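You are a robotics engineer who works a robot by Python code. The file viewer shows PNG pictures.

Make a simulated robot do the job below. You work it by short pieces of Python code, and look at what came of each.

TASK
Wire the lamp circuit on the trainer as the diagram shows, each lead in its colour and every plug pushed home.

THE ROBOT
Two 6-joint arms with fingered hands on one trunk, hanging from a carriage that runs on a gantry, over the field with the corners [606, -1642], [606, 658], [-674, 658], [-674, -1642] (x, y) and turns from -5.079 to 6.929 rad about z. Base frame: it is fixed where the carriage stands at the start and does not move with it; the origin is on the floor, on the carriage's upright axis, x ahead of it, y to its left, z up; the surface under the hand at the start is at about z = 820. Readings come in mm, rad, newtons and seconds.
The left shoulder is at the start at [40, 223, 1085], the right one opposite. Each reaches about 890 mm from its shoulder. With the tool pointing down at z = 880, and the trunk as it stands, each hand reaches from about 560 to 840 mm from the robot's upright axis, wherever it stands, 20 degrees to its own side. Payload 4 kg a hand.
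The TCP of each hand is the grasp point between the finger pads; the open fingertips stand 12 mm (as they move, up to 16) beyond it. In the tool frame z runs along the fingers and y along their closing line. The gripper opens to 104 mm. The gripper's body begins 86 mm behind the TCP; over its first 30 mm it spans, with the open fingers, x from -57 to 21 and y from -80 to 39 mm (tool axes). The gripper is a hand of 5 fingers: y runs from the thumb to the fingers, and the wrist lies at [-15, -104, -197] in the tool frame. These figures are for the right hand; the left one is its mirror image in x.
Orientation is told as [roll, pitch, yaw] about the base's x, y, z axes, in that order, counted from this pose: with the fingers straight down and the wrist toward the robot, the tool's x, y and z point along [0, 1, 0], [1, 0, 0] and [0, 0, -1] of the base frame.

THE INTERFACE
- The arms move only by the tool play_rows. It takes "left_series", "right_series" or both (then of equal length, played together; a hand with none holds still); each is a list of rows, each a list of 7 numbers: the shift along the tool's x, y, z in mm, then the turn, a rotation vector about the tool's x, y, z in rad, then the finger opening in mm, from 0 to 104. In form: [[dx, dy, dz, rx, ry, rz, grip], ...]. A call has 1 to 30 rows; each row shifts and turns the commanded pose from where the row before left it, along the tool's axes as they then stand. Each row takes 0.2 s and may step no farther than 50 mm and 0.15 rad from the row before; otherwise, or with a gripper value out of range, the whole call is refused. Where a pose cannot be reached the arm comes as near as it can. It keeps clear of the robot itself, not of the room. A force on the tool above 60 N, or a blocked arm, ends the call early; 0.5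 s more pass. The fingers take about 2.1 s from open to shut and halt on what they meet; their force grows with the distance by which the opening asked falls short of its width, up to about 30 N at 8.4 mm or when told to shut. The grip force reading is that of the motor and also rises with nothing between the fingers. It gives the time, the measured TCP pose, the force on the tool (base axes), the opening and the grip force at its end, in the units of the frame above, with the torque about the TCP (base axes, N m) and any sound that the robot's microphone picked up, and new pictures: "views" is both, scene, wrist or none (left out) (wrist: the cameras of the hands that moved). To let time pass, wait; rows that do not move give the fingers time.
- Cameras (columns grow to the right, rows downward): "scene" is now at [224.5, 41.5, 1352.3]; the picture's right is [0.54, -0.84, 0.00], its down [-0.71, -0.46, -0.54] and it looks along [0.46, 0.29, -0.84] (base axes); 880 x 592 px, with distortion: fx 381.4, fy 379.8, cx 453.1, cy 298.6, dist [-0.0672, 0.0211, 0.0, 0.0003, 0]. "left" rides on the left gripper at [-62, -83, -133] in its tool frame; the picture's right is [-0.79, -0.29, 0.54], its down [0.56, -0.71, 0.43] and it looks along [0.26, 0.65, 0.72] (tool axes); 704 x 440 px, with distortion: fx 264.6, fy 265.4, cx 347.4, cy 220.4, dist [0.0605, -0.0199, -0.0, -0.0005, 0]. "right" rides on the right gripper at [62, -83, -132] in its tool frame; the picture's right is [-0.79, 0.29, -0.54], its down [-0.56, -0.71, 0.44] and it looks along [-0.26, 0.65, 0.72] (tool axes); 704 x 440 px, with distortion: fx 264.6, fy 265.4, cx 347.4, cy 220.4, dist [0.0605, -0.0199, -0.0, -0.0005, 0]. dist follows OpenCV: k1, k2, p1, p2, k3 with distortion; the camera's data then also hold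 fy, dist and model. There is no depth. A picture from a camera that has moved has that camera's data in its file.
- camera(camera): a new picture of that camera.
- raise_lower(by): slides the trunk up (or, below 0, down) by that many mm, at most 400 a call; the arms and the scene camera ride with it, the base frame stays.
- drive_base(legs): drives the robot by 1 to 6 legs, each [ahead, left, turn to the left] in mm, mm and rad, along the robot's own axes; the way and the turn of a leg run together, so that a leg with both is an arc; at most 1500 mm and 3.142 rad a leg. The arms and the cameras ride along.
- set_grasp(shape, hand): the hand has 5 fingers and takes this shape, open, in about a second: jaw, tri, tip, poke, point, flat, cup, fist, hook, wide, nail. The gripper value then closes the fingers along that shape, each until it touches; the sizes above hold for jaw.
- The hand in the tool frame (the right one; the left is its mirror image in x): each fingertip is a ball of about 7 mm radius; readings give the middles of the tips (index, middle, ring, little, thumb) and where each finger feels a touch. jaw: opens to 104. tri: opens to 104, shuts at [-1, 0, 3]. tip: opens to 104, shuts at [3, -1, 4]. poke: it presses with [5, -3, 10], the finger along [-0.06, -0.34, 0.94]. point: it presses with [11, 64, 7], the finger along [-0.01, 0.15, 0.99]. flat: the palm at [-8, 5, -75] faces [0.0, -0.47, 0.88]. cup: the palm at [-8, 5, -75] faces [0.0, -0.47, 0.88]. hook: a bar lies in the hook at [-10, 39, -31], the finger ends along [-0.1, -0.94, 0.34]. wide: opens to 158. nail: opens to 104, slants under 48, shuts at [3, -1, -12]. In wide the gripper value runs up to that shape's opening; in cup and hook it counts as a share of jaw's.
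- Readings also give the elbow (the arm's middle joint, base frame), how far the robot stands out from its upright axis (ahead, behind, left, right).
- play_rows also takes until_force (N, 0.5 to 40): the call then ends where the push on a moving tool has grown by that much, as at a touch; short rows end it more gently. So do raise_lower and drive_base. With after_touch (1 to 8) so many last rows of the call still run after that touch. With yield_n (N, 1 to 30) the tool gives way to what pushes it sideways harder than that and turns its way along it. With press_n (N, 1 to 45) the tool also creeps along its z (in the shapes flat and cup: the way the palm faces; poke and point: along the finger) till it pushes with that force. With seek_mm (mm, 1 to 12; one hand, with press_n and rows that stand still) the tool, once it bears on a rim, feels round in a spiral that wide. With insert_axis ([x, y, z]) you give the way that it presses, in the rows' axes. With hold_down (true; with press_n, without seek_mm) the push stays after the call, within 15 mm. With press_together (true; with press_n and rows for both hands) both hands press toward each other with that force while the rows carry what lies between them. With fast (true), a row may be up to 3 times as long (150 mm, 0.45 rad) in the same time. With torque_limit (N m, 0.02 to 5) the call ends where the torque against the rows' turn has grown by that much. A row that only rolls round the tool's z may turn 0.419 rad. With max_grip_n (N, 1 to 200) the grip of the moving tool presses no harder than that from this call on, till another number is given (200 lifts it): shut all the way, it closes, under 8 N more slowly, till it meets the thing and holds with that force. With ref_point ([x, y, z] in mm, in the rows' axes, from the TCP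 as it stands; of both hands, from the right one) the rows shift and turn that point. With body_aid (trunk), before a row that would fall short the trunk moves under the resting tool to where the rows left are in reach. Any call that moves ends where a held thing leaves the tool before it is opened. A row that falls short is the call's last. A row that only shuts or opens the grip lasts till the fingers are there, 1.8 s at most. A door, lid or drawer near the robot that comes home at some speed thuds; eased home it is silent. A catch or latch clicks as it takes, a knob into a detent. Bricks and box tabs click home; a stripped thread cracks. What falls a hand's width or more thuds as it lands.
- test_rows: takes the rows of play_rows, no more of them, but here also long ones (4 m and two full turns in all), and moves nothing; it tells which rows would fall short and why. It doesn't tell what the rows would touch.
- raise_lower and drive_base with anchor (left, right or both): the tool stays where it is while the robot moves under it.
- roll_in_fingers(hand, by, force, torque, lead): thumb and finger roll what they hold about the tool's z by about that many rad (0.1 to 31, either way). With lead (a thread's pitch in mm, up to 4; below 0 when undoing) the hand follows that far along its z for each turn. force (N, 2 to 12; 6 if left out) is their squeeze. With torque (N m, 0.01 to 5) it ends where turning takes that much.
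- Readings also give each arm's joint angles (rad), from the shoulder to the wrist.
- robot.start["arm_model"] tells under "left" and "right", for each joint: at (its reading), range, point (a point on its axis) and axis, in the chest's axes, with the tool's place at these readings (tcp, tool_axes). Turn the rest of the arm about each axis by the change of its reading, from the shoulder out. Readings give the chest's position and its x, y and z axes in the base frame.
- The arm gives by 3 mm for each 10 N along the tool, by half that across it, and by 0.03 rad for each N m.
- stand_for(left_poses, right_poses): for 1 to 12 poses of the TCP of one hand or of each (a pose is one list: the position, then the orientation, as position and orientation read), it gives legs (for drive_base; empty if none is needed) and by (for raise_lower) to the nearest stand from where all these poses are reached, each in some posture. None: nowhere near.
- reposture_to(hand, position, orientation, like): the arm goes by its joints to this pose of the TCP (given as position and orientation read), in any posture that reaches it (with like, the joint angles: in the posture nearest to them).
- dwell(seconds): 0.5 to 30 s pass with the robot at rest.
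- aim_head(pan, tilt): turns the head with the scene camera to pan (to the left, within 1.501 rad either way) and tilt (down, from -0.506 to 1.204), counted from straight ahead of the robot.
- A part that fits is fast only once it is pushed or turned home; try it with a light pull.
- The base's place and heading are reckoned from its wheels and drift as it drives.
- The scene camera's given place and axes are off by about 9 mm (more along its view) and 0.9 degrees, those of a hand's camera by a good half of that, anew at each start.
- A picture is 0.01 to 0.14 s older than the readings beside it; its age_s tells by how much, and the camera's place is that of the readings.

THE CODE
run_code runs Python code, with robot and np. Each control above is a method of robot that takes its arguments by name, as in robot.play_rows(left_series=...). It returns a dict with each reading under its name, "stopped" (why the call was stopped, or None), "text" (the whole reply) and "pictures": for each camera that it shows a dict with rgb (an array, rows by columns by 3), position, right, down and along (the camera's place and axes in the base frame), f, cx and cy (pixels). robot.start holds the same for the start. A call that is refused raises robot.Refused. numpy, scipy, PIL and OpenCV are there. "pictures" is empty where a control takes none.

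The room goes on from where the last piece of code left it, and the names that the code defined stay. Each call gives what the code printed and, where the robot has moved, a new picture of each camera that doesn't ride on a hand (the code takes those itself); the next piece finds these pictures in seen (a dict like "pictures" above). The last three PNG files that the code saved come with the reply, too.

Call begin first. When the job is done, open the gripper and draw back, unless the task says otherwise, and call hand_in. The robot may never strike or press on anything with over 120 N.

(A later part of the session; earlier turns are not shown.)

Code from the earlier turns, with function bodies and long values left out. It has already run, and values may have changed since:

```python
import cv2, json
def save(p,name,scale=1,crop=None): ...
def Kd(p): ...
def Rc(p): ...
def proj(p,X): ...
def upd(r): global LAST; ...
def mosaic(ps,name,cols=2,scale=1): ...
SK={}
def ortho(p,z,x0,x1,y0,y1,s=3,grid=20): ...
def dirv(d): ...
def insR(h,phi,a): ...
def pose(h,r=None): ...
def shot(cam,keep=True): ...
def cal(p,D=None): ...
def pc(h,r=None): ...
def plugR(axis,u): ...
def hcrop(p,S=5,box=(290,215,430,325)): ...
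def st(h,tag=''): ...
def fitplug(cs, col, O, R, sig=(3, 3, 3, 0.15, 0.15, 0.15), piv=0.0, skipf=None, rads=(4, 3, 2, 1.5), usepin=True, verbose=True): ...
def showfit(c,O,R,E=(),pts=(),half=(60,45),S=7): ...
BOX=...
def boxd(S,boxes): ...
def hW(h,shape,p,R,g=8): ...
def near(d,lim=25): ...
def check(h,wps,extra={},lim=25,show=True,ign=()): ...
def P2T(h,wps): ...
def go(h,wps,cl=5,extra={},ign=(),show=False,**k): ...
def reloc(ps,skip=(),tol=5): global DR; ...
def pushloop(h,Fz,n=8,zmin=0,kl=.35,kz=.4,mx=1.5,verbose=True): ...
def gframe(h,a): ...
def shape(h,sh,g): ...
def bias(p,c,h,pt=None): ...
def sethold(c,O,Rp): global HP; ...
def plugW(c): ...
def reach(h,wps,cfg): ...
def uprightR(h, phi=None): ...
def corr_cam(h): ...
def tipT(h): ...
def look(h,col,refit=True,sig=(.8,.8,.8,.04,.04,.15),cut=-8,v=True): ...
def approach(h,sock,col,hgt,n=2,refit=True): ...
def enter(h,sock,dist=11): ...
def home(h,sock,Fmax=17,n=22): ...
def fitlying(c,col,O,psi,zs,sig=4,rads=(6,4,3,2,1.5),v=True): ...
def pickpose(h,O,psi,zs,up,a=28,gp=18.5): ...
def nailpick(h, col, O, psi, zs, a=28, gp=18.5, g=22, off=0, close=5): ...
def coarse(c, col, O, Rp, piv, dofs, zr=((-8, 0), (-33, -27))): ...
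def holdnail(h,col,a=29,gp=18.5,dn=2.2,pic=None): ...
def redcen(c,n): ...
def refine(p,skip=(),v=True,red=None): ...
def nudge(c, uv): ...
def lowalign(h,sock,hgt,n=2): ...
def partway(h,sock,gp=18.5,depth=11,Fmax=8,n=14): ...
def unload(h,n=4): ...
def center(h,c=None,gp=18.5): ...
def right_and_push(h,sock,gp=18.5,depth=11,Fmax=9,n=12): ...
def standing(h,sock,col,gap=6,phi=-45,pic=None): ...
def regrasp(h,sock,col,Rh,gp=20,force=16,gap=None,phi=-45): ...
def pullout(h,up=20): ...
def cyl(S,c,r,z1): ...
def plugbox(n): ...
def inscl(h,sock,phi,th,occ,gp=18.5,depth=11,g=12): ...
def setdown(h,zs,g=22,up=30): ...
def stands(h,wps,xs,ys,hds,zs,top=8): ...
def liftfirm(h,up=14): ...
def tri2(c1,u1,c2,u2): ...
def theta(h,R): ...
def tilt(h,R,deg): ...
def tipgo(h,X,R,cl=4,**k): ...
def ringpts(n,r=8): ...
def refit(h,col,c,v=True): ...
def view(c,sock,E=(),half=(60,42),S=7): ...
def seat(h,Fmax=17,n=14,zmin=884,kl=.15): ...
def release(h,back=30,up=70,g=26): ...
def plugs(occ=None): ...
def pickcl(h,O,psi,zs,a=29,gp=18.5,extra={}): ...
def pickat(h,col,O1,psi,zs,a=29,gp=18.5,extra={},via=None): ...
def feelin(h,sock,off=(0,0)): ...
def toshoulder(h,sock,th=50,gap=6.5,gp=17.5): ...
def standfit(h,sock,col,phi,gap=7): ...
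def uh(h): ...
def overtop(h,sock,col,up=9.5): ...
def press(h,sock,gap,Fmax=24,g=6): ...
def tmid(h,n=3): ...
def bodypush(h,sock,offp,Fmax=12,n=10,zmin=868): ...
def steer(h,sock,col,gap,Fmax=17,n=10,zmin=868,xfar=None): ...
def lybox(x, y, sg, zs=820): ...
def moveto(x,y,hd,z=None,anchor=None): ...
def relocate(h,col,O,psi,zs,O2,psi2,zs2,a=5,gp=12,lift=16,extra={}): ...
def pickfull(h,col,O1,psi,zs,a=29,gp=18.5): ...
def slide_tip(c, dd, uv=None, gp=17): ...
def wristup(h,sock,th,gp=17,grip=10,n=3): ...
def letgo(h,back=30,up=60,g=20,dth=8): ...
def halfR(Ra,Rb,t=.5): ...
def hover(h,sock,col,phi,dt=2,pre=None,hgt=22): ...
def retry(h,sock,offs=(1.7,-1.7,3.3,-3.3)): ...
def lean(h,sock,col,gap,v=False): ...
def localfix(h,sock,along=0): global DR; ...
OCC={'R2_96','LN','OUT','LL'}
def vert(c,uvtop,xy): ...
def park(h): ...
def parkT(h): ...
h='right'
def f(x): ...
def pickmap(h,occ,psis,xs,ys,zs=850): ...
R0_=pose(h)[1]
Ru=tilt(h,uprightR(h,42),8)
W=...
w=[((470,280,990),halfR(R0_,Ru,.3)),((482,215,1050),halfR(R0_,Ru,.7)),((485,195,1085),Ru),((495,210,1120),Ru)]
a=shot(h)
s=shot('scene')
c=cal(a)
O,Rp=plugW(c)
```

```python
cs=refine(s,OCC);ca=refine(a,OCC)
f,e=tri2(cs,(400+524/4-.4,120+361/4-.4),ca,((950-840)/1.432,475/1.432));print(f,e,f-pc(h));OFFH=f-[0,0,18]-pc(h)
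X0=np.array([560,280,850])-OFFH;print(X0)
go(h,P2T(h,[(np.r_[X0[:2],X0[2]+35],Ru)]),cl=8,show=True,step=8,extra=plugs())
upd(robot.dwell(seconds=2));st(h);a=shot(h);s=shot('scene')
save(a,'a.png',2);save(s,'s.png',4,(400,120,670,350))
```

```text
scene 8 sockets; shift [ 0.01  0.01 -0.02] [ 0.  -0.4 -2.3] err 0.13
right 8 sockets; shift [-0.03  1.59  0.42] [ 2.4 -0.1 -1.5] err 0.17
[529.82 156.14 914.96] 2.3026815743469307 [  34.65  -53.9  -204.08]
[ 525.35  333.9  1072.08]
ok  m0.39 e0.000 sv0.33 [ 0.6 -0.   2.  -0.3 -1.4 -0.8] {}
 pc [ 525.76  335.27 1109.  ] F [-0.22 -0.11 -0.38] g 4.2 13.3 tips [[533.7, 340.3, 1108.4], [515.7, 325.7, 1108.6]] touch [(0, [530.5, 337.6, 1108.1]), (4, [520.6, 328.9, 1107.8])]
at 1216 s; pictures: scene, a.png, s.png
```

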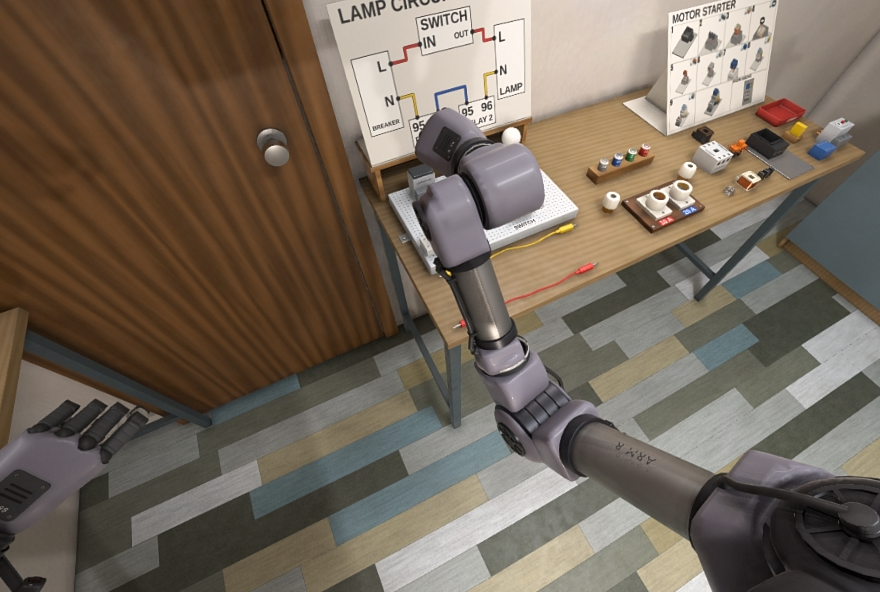

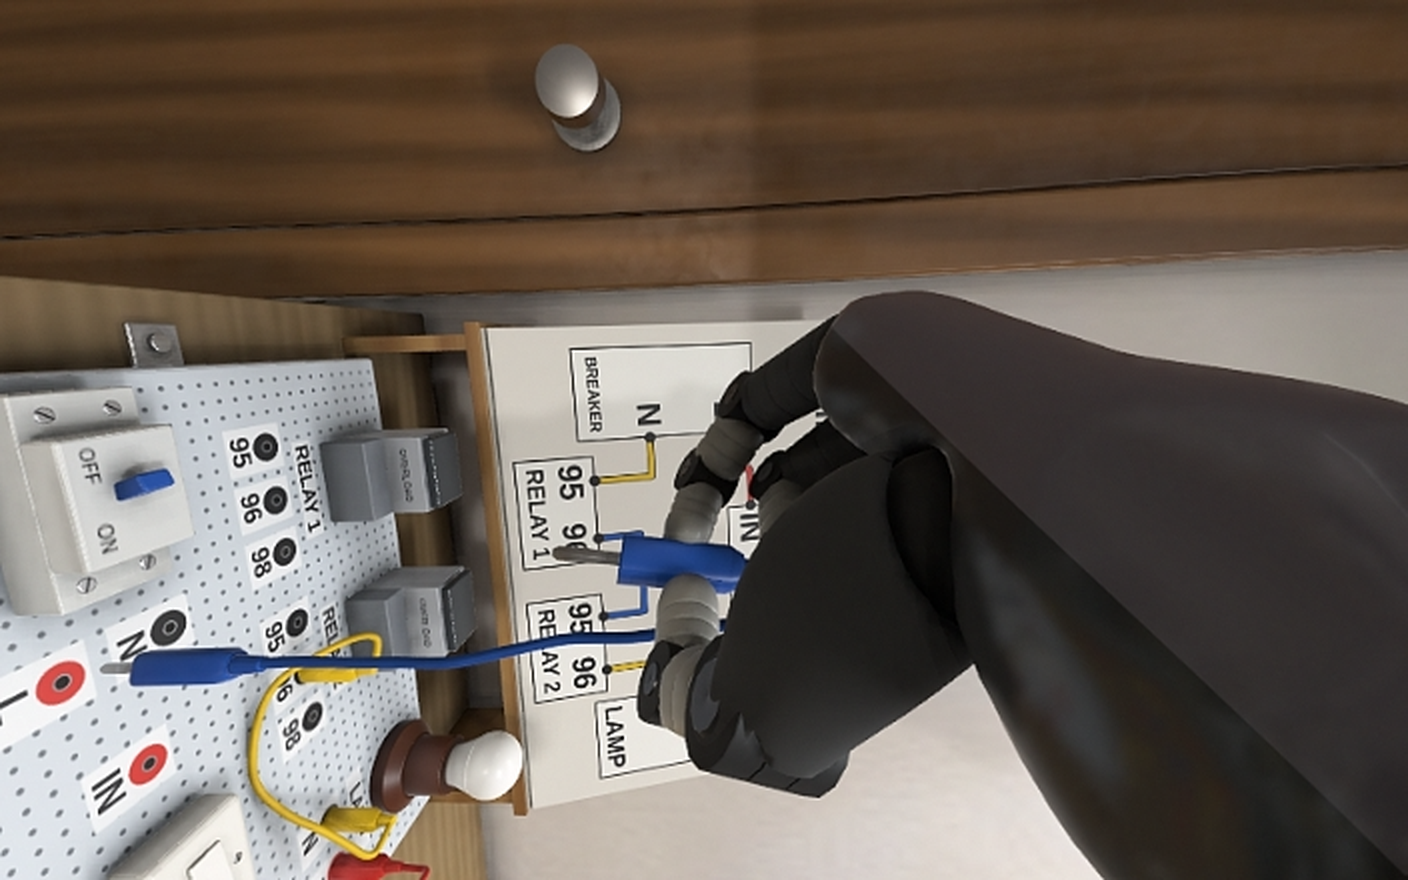

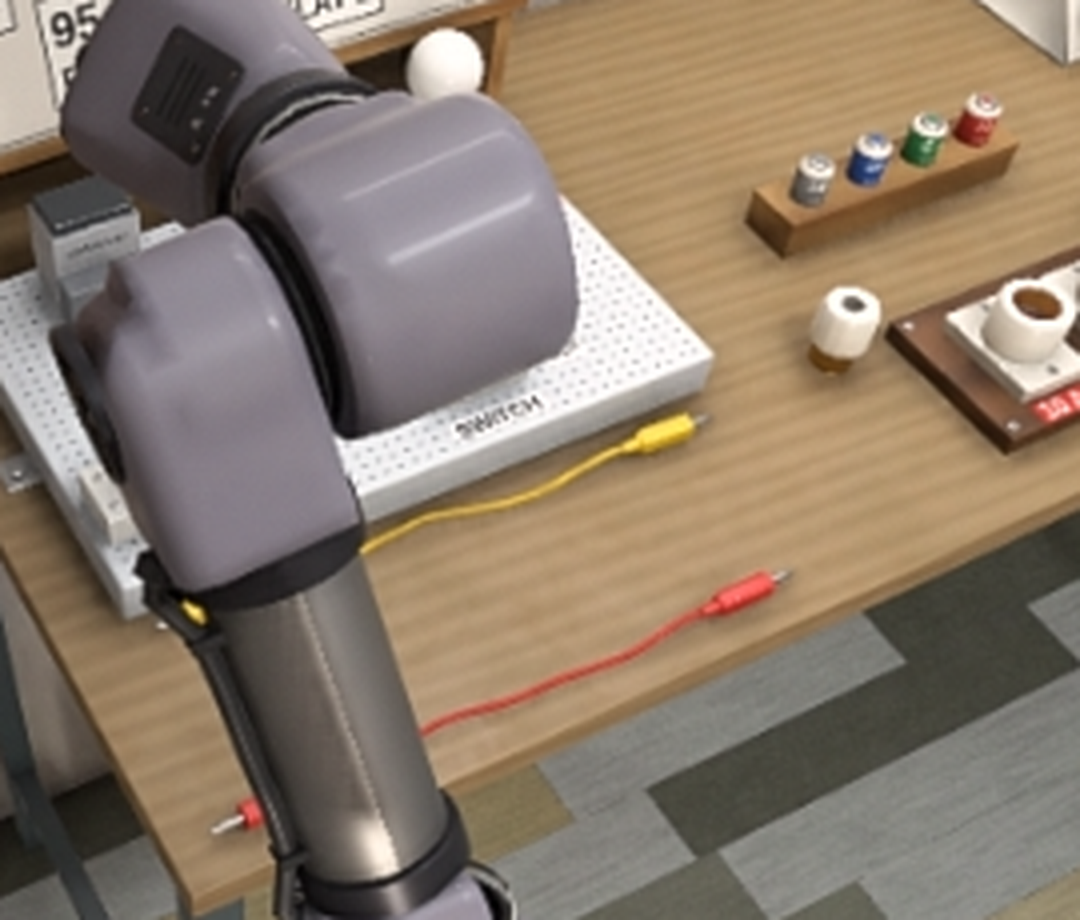

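```python
d=dirv(-52);pics=[]
for X in [X0+[0,0,5],X0+d*22+[0,0,-12],X0+d*55+[0,0,-45],X0+d*90+[0,0,-90]]:
    go(h,P2T(h,[(X,Ru)]),cl=5,step=6,extra=plugs());upd(robot.dwell(seconds=.5));pics.append(shot(h))
mosaic(pics,'a.png',2,1.3);st(h)
c=refine(pics[-1],OCC|{'L','N'});save(ortho(c,856,530,720,170,350,s=4),'o.png')
```

```text
pc [581.74 263.01 979.74] F [-0.11  0.27 -0.15] g 4.2 13.6 tips [[589.6, 268.0, 979.2], [572.1, 254.0, 979.4]] touch [(0, [585.7, 265.9, 978.4]), (4, [576.7, 257.2, 978.2])]  
right 6 sockets; shift [-0.57  0.06 -0.02] [ 2.4 -0.7 -0.9] err 0.15
at 1225 s; pictures: scene, a.png, o.png
```

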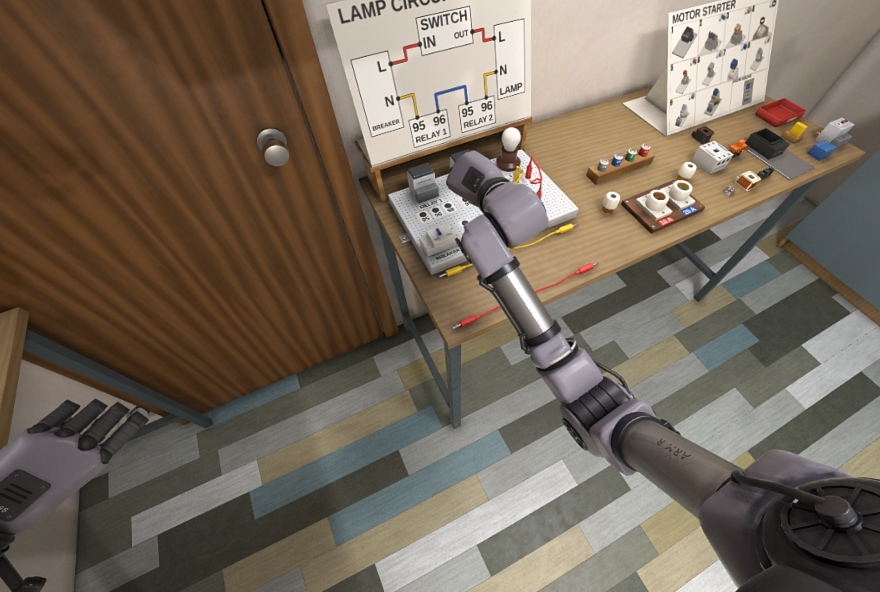

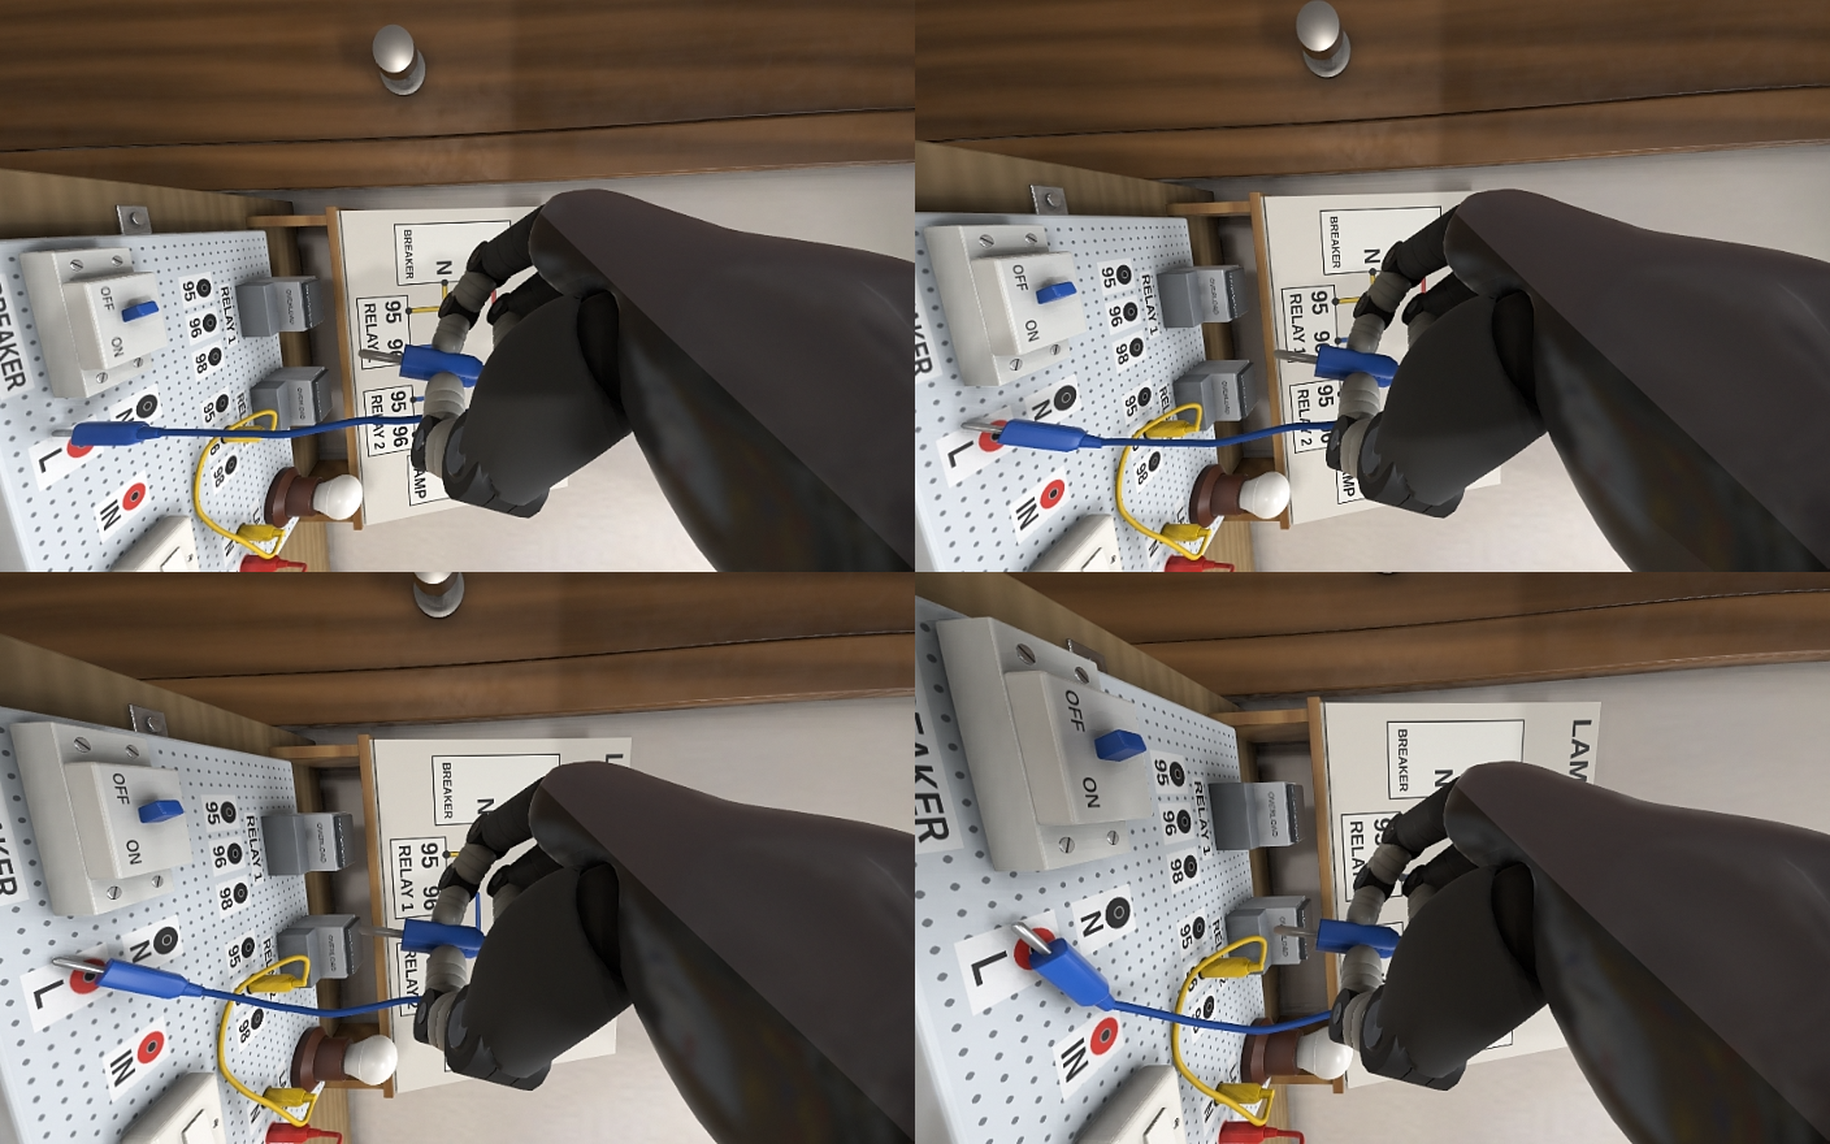

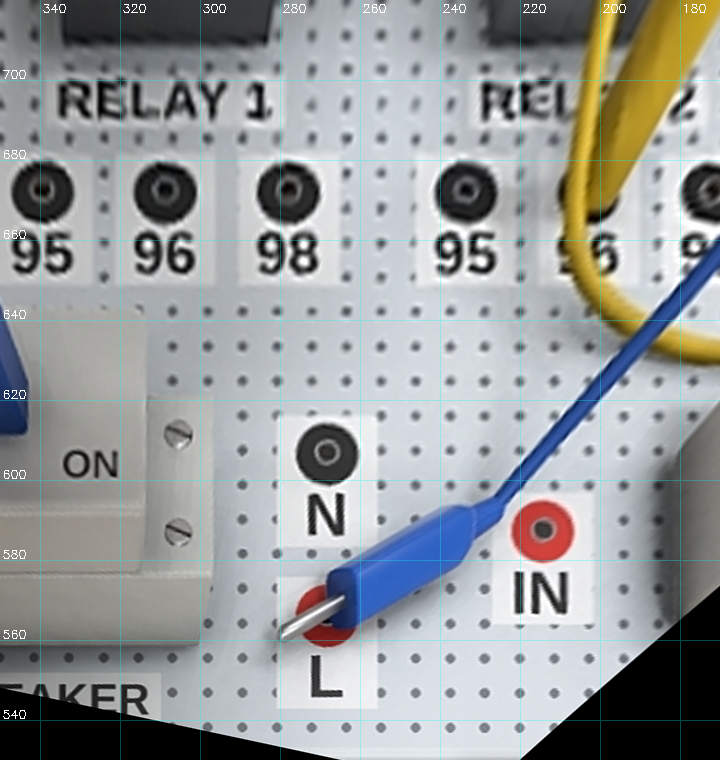

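```python
HP0=HP
def refit2(h,col,c,gp=19):
    # pivot about the pinch line first, small freedom for the rest
    O,Rp=plugW(c);u=Rc(c)@(Rc(corr_cam(h)).T@(pose(h)[1]@gframe(h,0)[0]));Rp=plugR(Rp[:,2],u)
    O,Rp=coarse(c,col,O,Rp,-gp,[(3,np.radians(np.arange(-14,14.1,1))),(5,np.radians([-15,0,15]))])
    O,Rp,Es=fitplug([c],col,O,Rp,sig=(.4,.05,1,.08,.012,.15),piv=-gp,skipf=lambda X,k:(k=='b' and (-28<X[2]<-9 or X[2]<-33)),rads=(2,1.5))
    piv=np.degrees(np.arcsin((Rc(c)@HP0[1][:,2])@np.cross([0,0,1],uh(h))))-np.degrees(np.arcsin(Rp[:,2]@np.cross([0,0,1],uh(h))))
    print('pivot since pick %.1f (minus: toward the hand)'%(-piv*(1 if h=='left' else -1)));sethold(c,O,Rp);return O,Rp,Es[0]
sock='R2_95'
go(h,P2T(h,[((630,252,950),Ru)]),cl=5,step=8,extra=plugs());upd(robot.dwell(seconds=.5))
a=shot(h);c=refine(a,OCC|{'L'});O,Rp,E=refit2(h,'b',c,20);s=shot('scene')
uv=proj(c,O)[0].astype(int)
save(np.hstack([showfit(c,O,Rp,E,(),(50,35),9),hcrop(a,9,(uv[0]-50,uv[1]-35,uv[0]+50,uv[1]+35))]),'a.png');save(a,'b.png',2);print(theta(h,uprightR(h,42)))
```

```text
right 7 sockets; shift [-1.24  0.76  0.24] [ 4.4 -1.  -0.2] err 0.16
fit d [ 0.22 -0.    0.27] [ -2.48   0.   -30.32] sd [0.1  0.05 0.14] [1.28 0.54 1.11] n [99] med 0.12
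pivot since pick -7.4 (minus: toward the hand)
21.809106263220865
at 1228 s; pictures: scene, a.png, b.png
```

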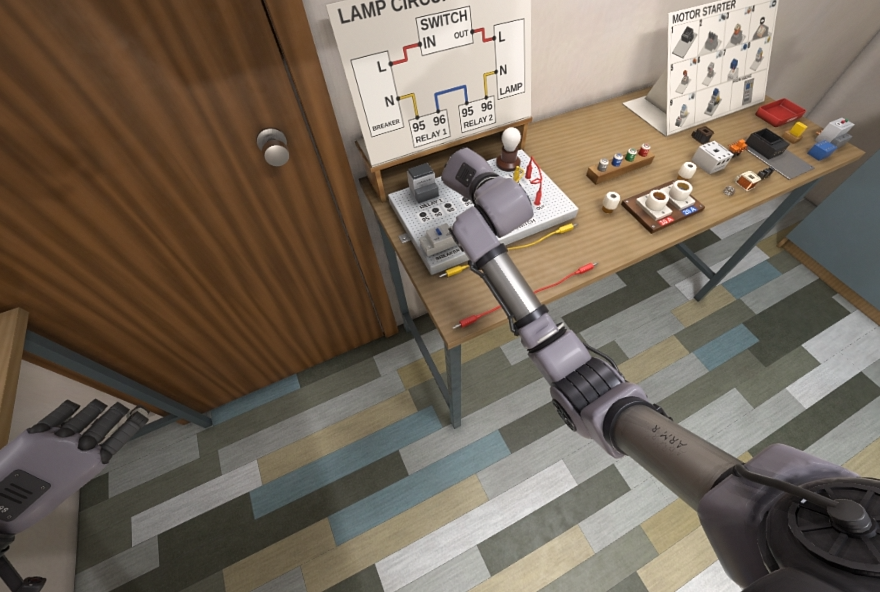

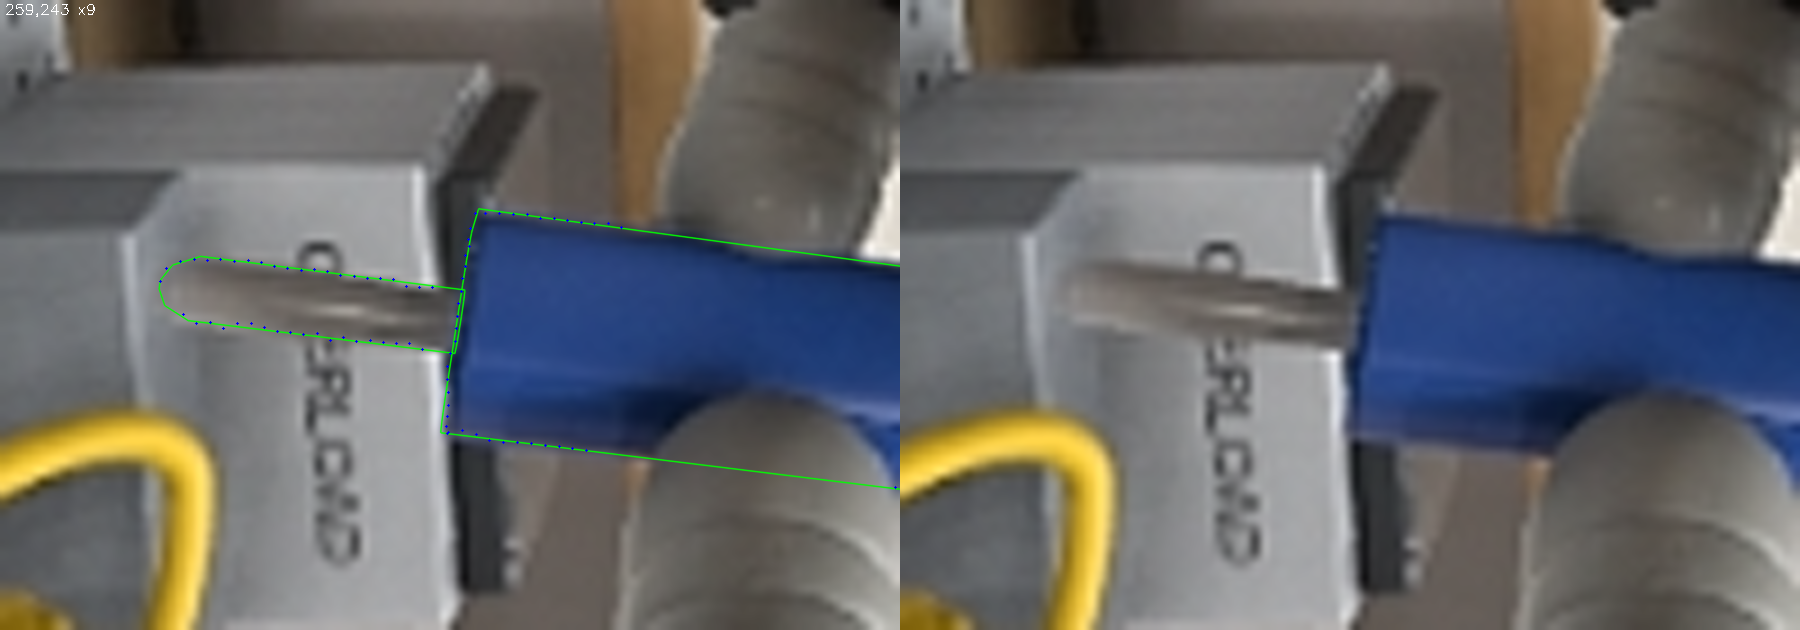

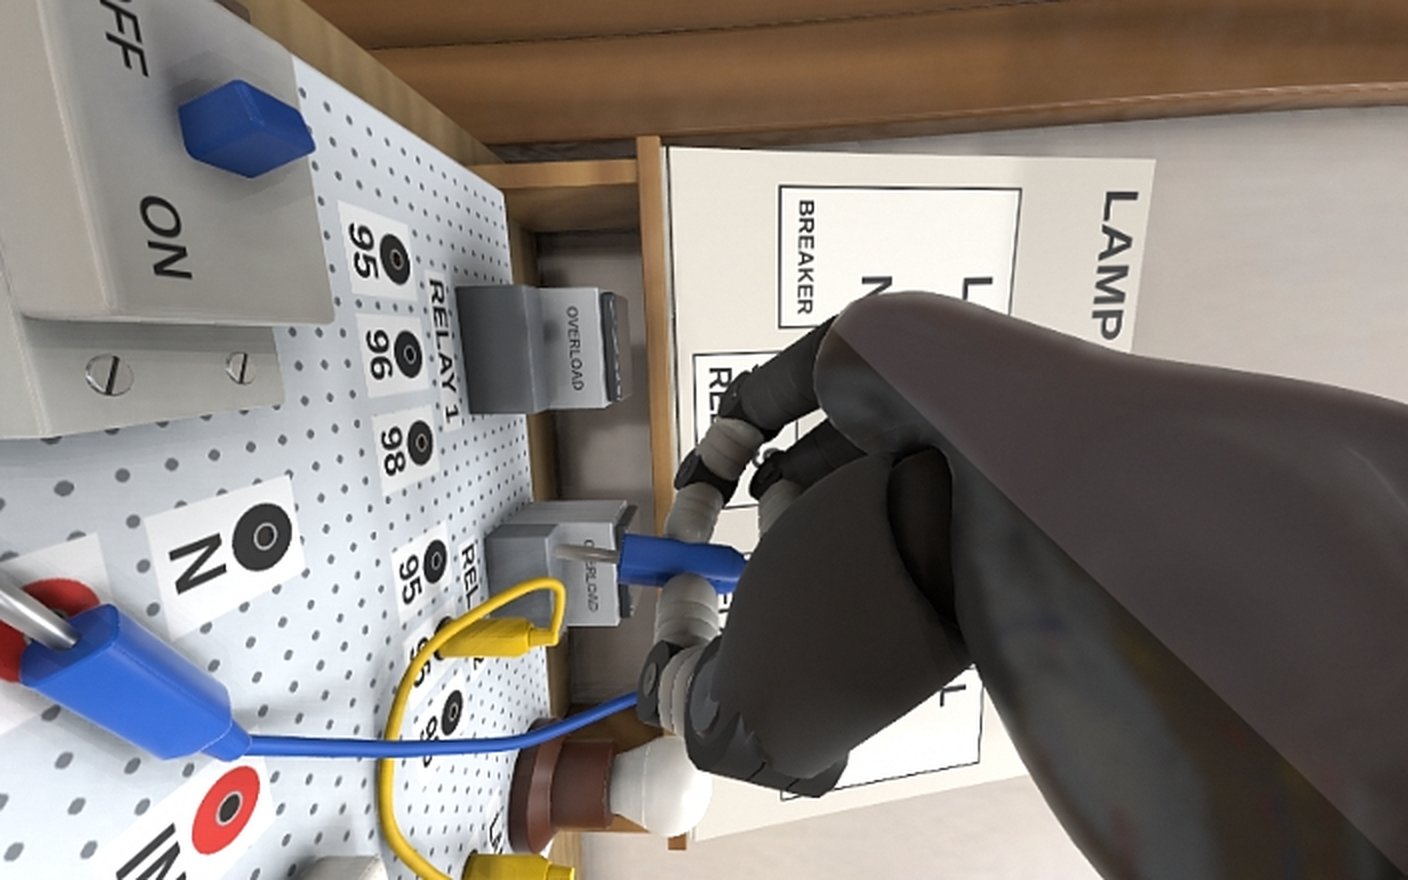

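```python
OCC={'R2_96','LN','OUT','LL'}
c=hover(h,sock,'b',50,dt=7,pre=(-20,20,16),hgt=16);st(h)
```

```text
ok  m0.64 e0.000 sv0.21 [ 0.6  0.2  1.1 -0.  -0.4 -0.8] {}
ok  m0.67 e0.000 sv0.19 [ 0.6  0.3  1.   0.1 -0.3 -0.9] {'pR2_96': 5, 'arch': 18, 'board': 20}
right 6 sockets; shift [-0.89  0.65  0.8 ] [ 3.8 -0.9  0.6] err 0.24
tip-socket [ 0.43  0.2  15.74] axis [-0.09  0.08 -0.99] theta 28.8 tip px [[276.32 274.07]] face px [[309.59 278.23]]
 pc [682.04 229.6  901.77] F [ 0.   -0.13 -0.38] g 4.2 13.7 tips [[688.3, 236.3, 901.3], [673.7, 219.4, 901.8]] touch [(0, [685.7, 232.3, 899.9]), (4, [678.5, 221.9, 900.1])]
at 1232 s; pictures: scene, a.png, b.png
```

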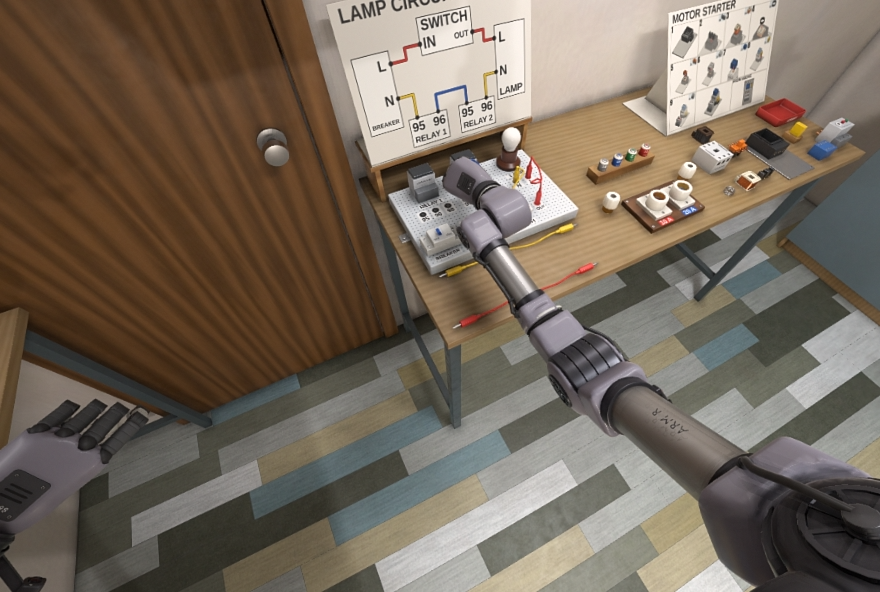

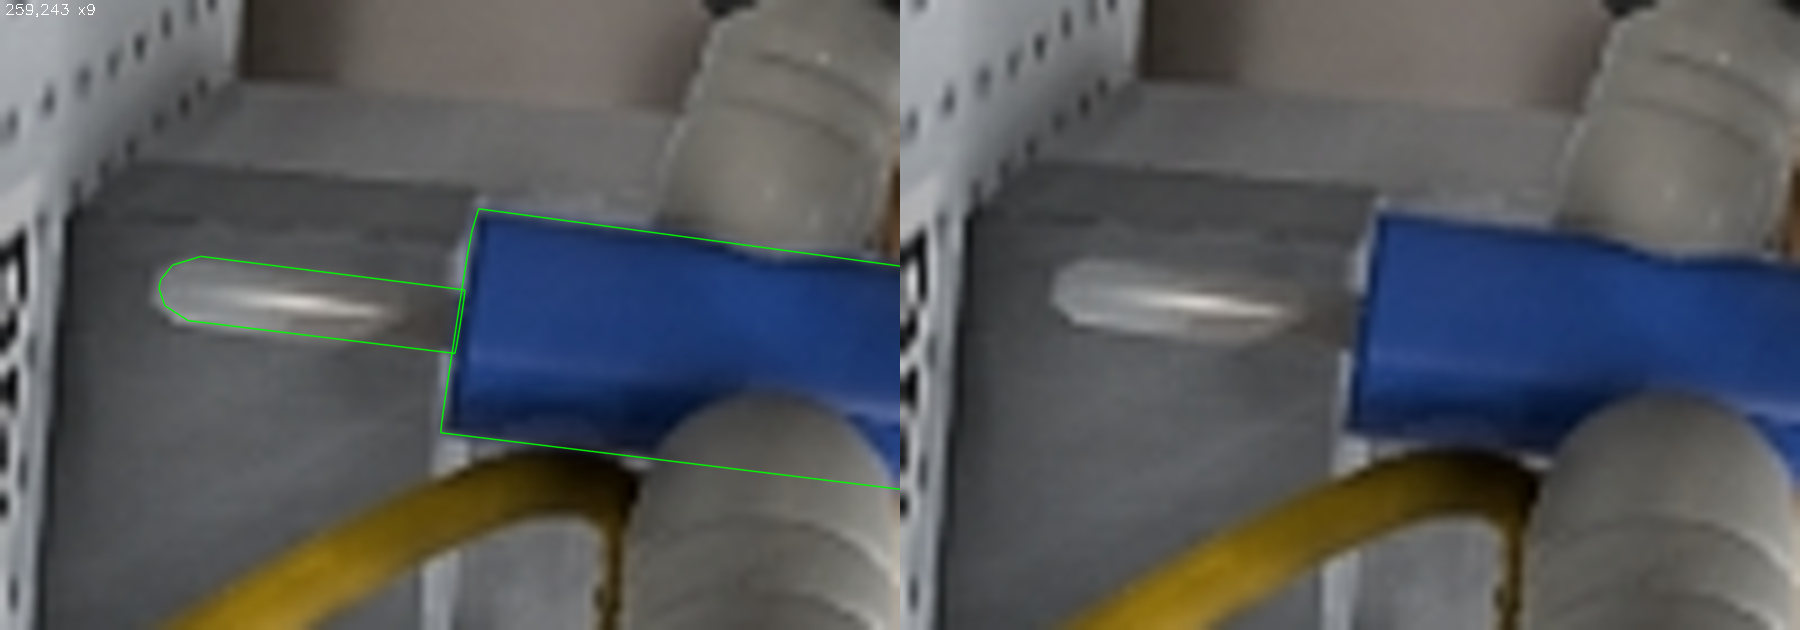

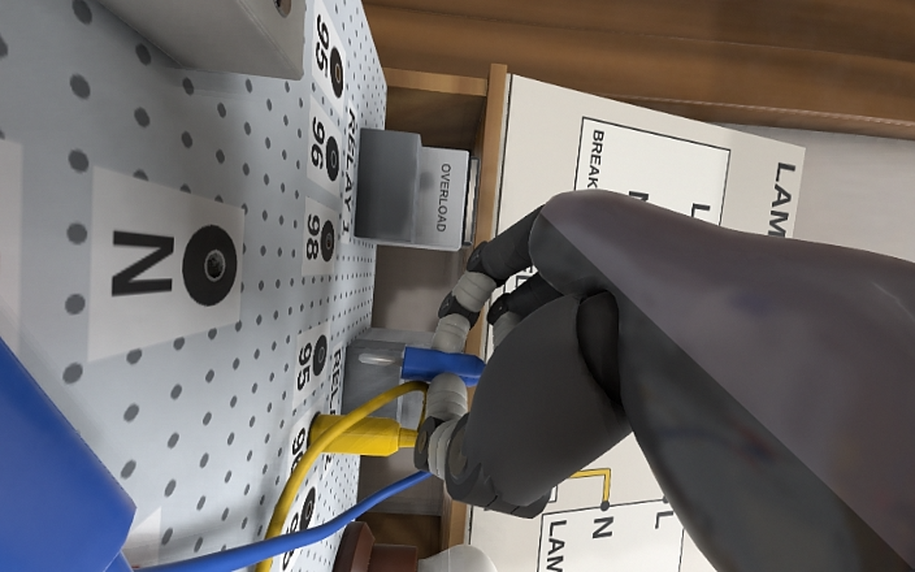

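```python
slide_tip(c,0.6,(276.0,274.8),gp=20)
dz=feelin(h,sock);o=0
if dz>-2.5:o=retry(h,sock,(1.8,-1.8));print(o)
```

```text
tip-socket [ 0.89 -0.25 15.49]
tip-socket [-0.28 -0.6  12.48]
tip-socket [-0.31 -0.61 12.49]
tip-socket [-0.64 -0.89  5.63]
tip-socket [0.61 0.65 3.84]
tip-socket [-0.02 -0.17  3.86]
 pc [682.74 230.1  883.17] F [ 0.2 -0.1 -0.6] g 4.6 17.7 tips [[689.0, 236.8, 882.7], [675.8, 219.3, 883.9]] touch [(0, [685.7, 233.2, 881.4]), (4, [678.8, 223.6, 881.4])] stopped in row 13 (right hand): the force on the tool changed by as much as was asked; the commanded pose now lies on the row's line, as far along as the tool got 
after: tip-socket [-1.22  0.34 -3.97]
at 1242 s; pictures: scene, a.png
```

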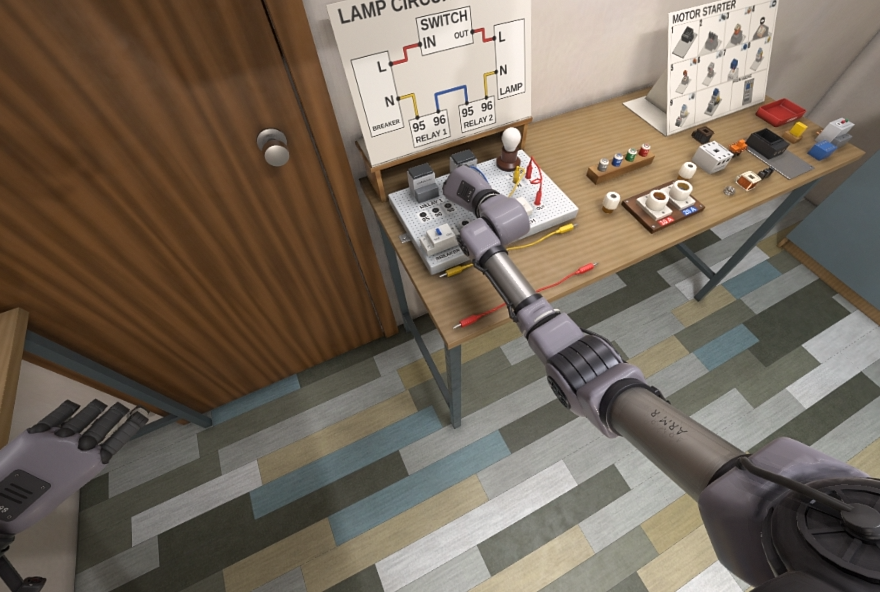

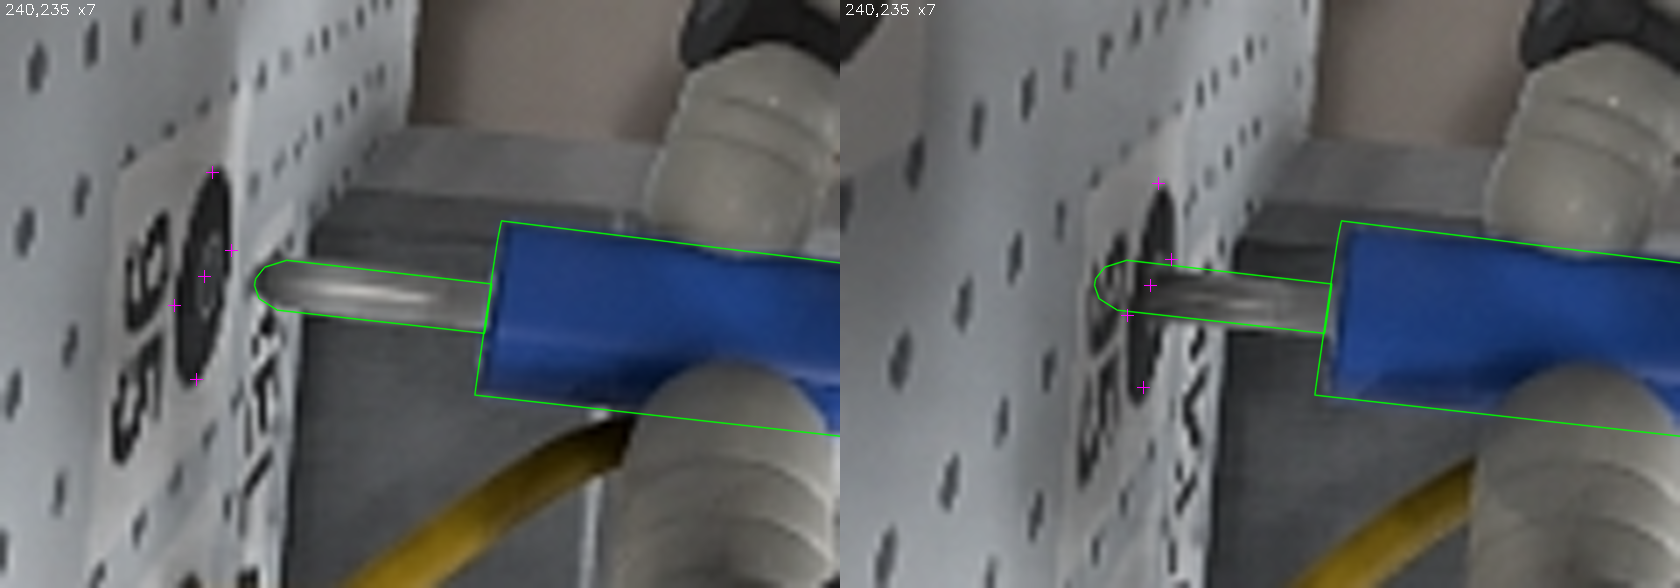

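```python
localfix(h,sock,0);print(center(h,gp=20)-SK[sock])
wristup(h,sock,36,gp=20,grip=14,n=3)
e,gap,inf=lean(h,sock,'b',12);print(e,gap);im0=showfit(inf[0],inf[1],inf[2],inf[3],ringpts(sock),(65,45))
assert gap<15.5
heard,gap,im=steer(h,sock,'b',gap,Fmax=15,n=16,zmin=862);save(np.hstack([im0,im]),'a.png');st(h)
p,R=pose(h);print(near(boxd(hW(h,'nail',p,R),{**BOX,**plugs()}),20))
```

```text
local fix [-0.2   0.04  0.  ]
[ 2.29 -2.05 33.77]
   [ 1.7 -0.9 31.3] th 32 [ 1.  -0.4  1.1] 4.6 
   [-0.5  1.2 31.5] th 34 [ 1.3  0.2 -0.1] 4.7 
   [ 0.1 -0.2 31.5] th 36 [1.6 0.4 2. ] 4.3 
1.3557125114804938 12.84379682514259
  lean 1.5 gap 12.9 -> [-0.7  2.  31.2] Fu 3.5 Ffar 0.3 Fz 3.0 2.5 30.0 
  lean 1.4 gap 12.6 -> [-1.4  1.5 29. ] Fu 4.3 Ffar 0.7 Fz 3.9 2.5 30.0 
  lean 0.7 gap 12.3 -> [-2.   0.8 28.9] Fu 4.1 Ffar 0.2 Fz 5.5 2.5 29.7 
  lean -0.1 gap 11.8 -> [-1.1  0.5 25.8] Fu 3.9 Ffar 0.5 Fz 4.4 2.5 30.1 
  lean 0.1 gap 9.1 -> [-1.8  1.9 25.2] Fu 3.3 Ffar -0.2 Fz 6.2 2.5 30.3 
  lean 0.3 gap 8.5 -> [-1.8  1.7 25. ] Fu 4.2 Ffar -1.0 Fz 7.7 2.6 30.4 
  lean 0.0 gap 8.3 -> [-1.   1.3 22.4] Fu 3.6 Ffar -0.0 Fz 6.8 2.6 30.4 
  lean 0.8 gap 7.3 -> [-1.   1.1 22.4] Fu 5.3 Ffar 0.2 Fz 9.4 2.6 30.2 
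  lean 0.7 gap 7.4 -> [-0.9  0.9 21.9] Fu 3.6 Ffar -1.7 Fz 11.8 2.4 29.9 
  lean 0.5 gap 7.4 -> [ 0.3  0.4 22.2] Fu 3.4 Ffar -1.1 Fz 12.8 2.4 30.1 
  lean 0.6 gap 7.3 -> [-1.4  1.  20.8] Fu 5.3 Ffar -0.1 Fz 13.4 2.4 29.9 
  lean 0.6 gap 7.0 -> [-1.9  0.9 21. ] Fu 5.5 Ffar -0.4 Fz 14.7 2.4 30.1 
  lean 0.4 gap 6.3 -> [-1.9  0.9 21. ] Fu 5.7 Ffar -0.5 Fz 14.4 2.4 30.7 
end lean 0.5 gap 6.3
 pc [679.34 230.91 871.27] F [ 3.3   4.71 14.4 ] g 2.4 30.7 tips [[686.5, 238.3, 868.6], [674.1, 220.8, 876.1]] touch [(0, [686.0, 233.4, 867.8]), (4, [678.7, 224.3, 872.8])]  
{'pR2_96': 7, 'board': 12, 'r1a': 17, 'arch': 19}
at 1262 s; pictures: scene, a.png
```

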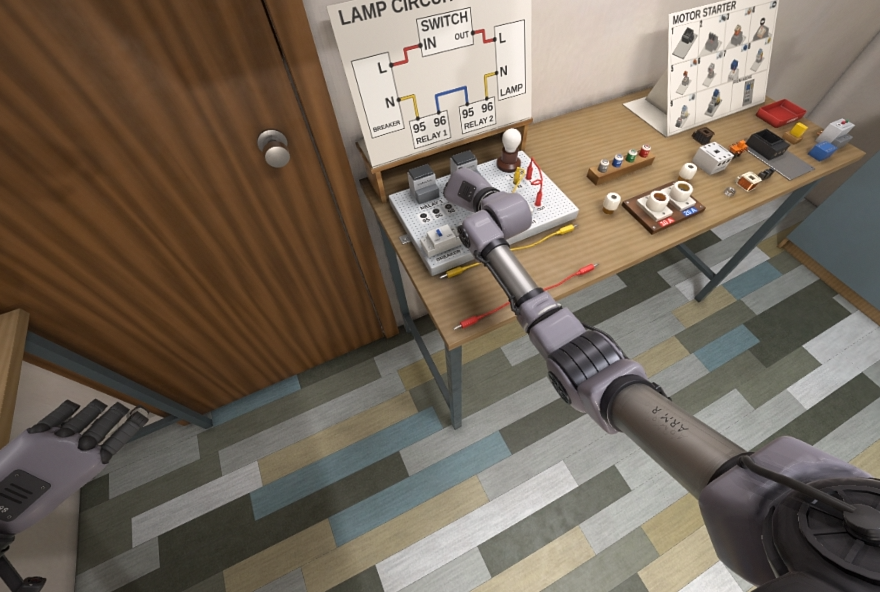

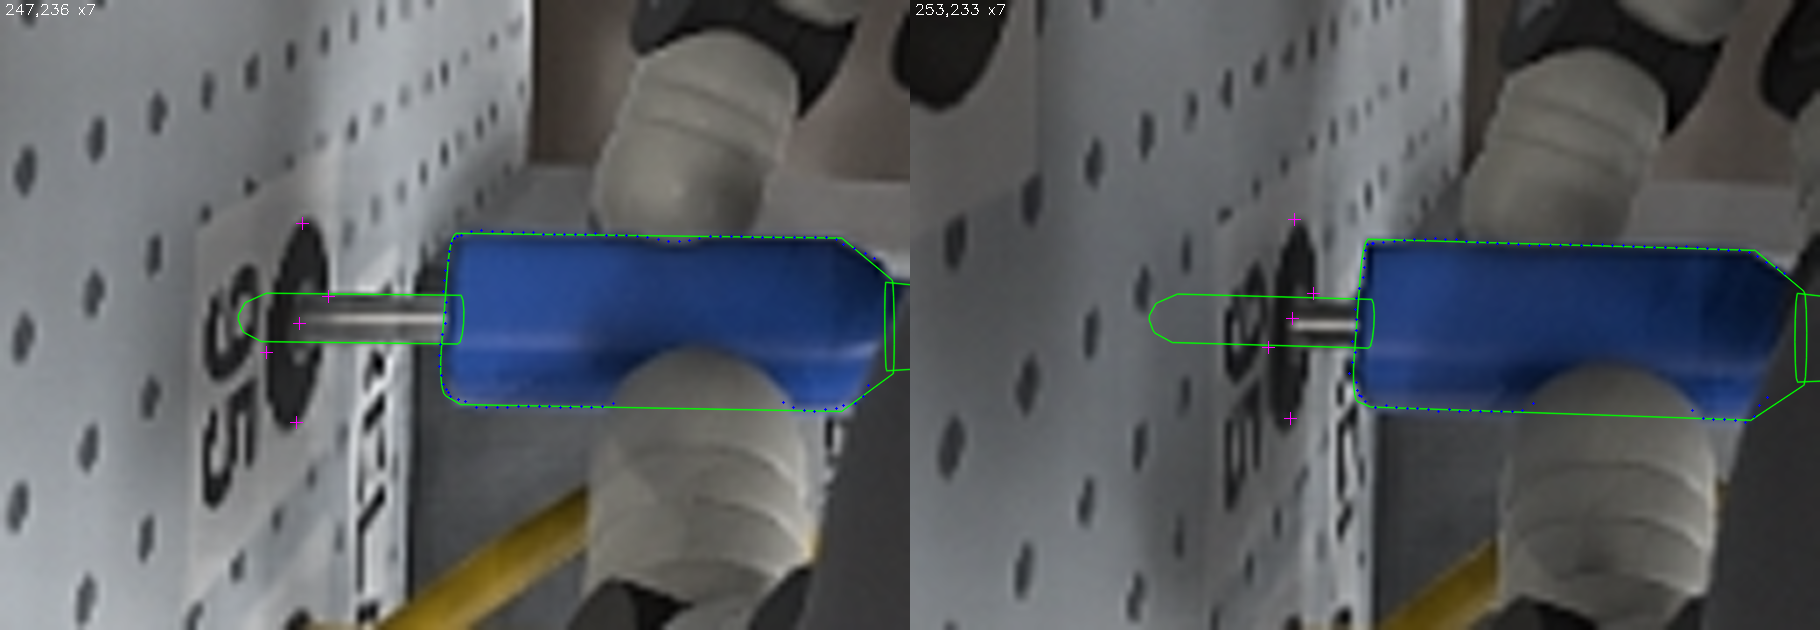

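```python
heard,gap,im=steer(h,sock,'b',gap,Fmax=18,n=8,zmin=861);save(im,'a.png');st(h)
```

```text
lean 0.5 gap 6.3 -> [-1.   0.9 19.7] Fu 4.8 Ffar -1.1 Fz 15.9 2.6 30.2 
  lean 0.5 gap 6.0 -> [-1.1  0.6 19.2] Fu 6.1 Ffar -1.9 Fz 17.0 2.7 30.2 
  lean 0.4 gap 5.6 -> [-2.8  0.1 14.9] Fu 8.6 Ffar 2.7 Fz 10.4 2.0 30.2 ['heard: snap']
end lean 0.1 gap 0.2
 pc [678.36 230.15 865.15] F [ 7.61  4.9  10.39] g 2.0 30.2 tips [[686.7, 237.0, 863.7], [673.1, 220.0, 870.0]] touch [(0, [685.1, 234.2, 861.0]), (4, [677.6, 224.3, 867.3])]
at 1266 s; pictures: scene, a.png
```

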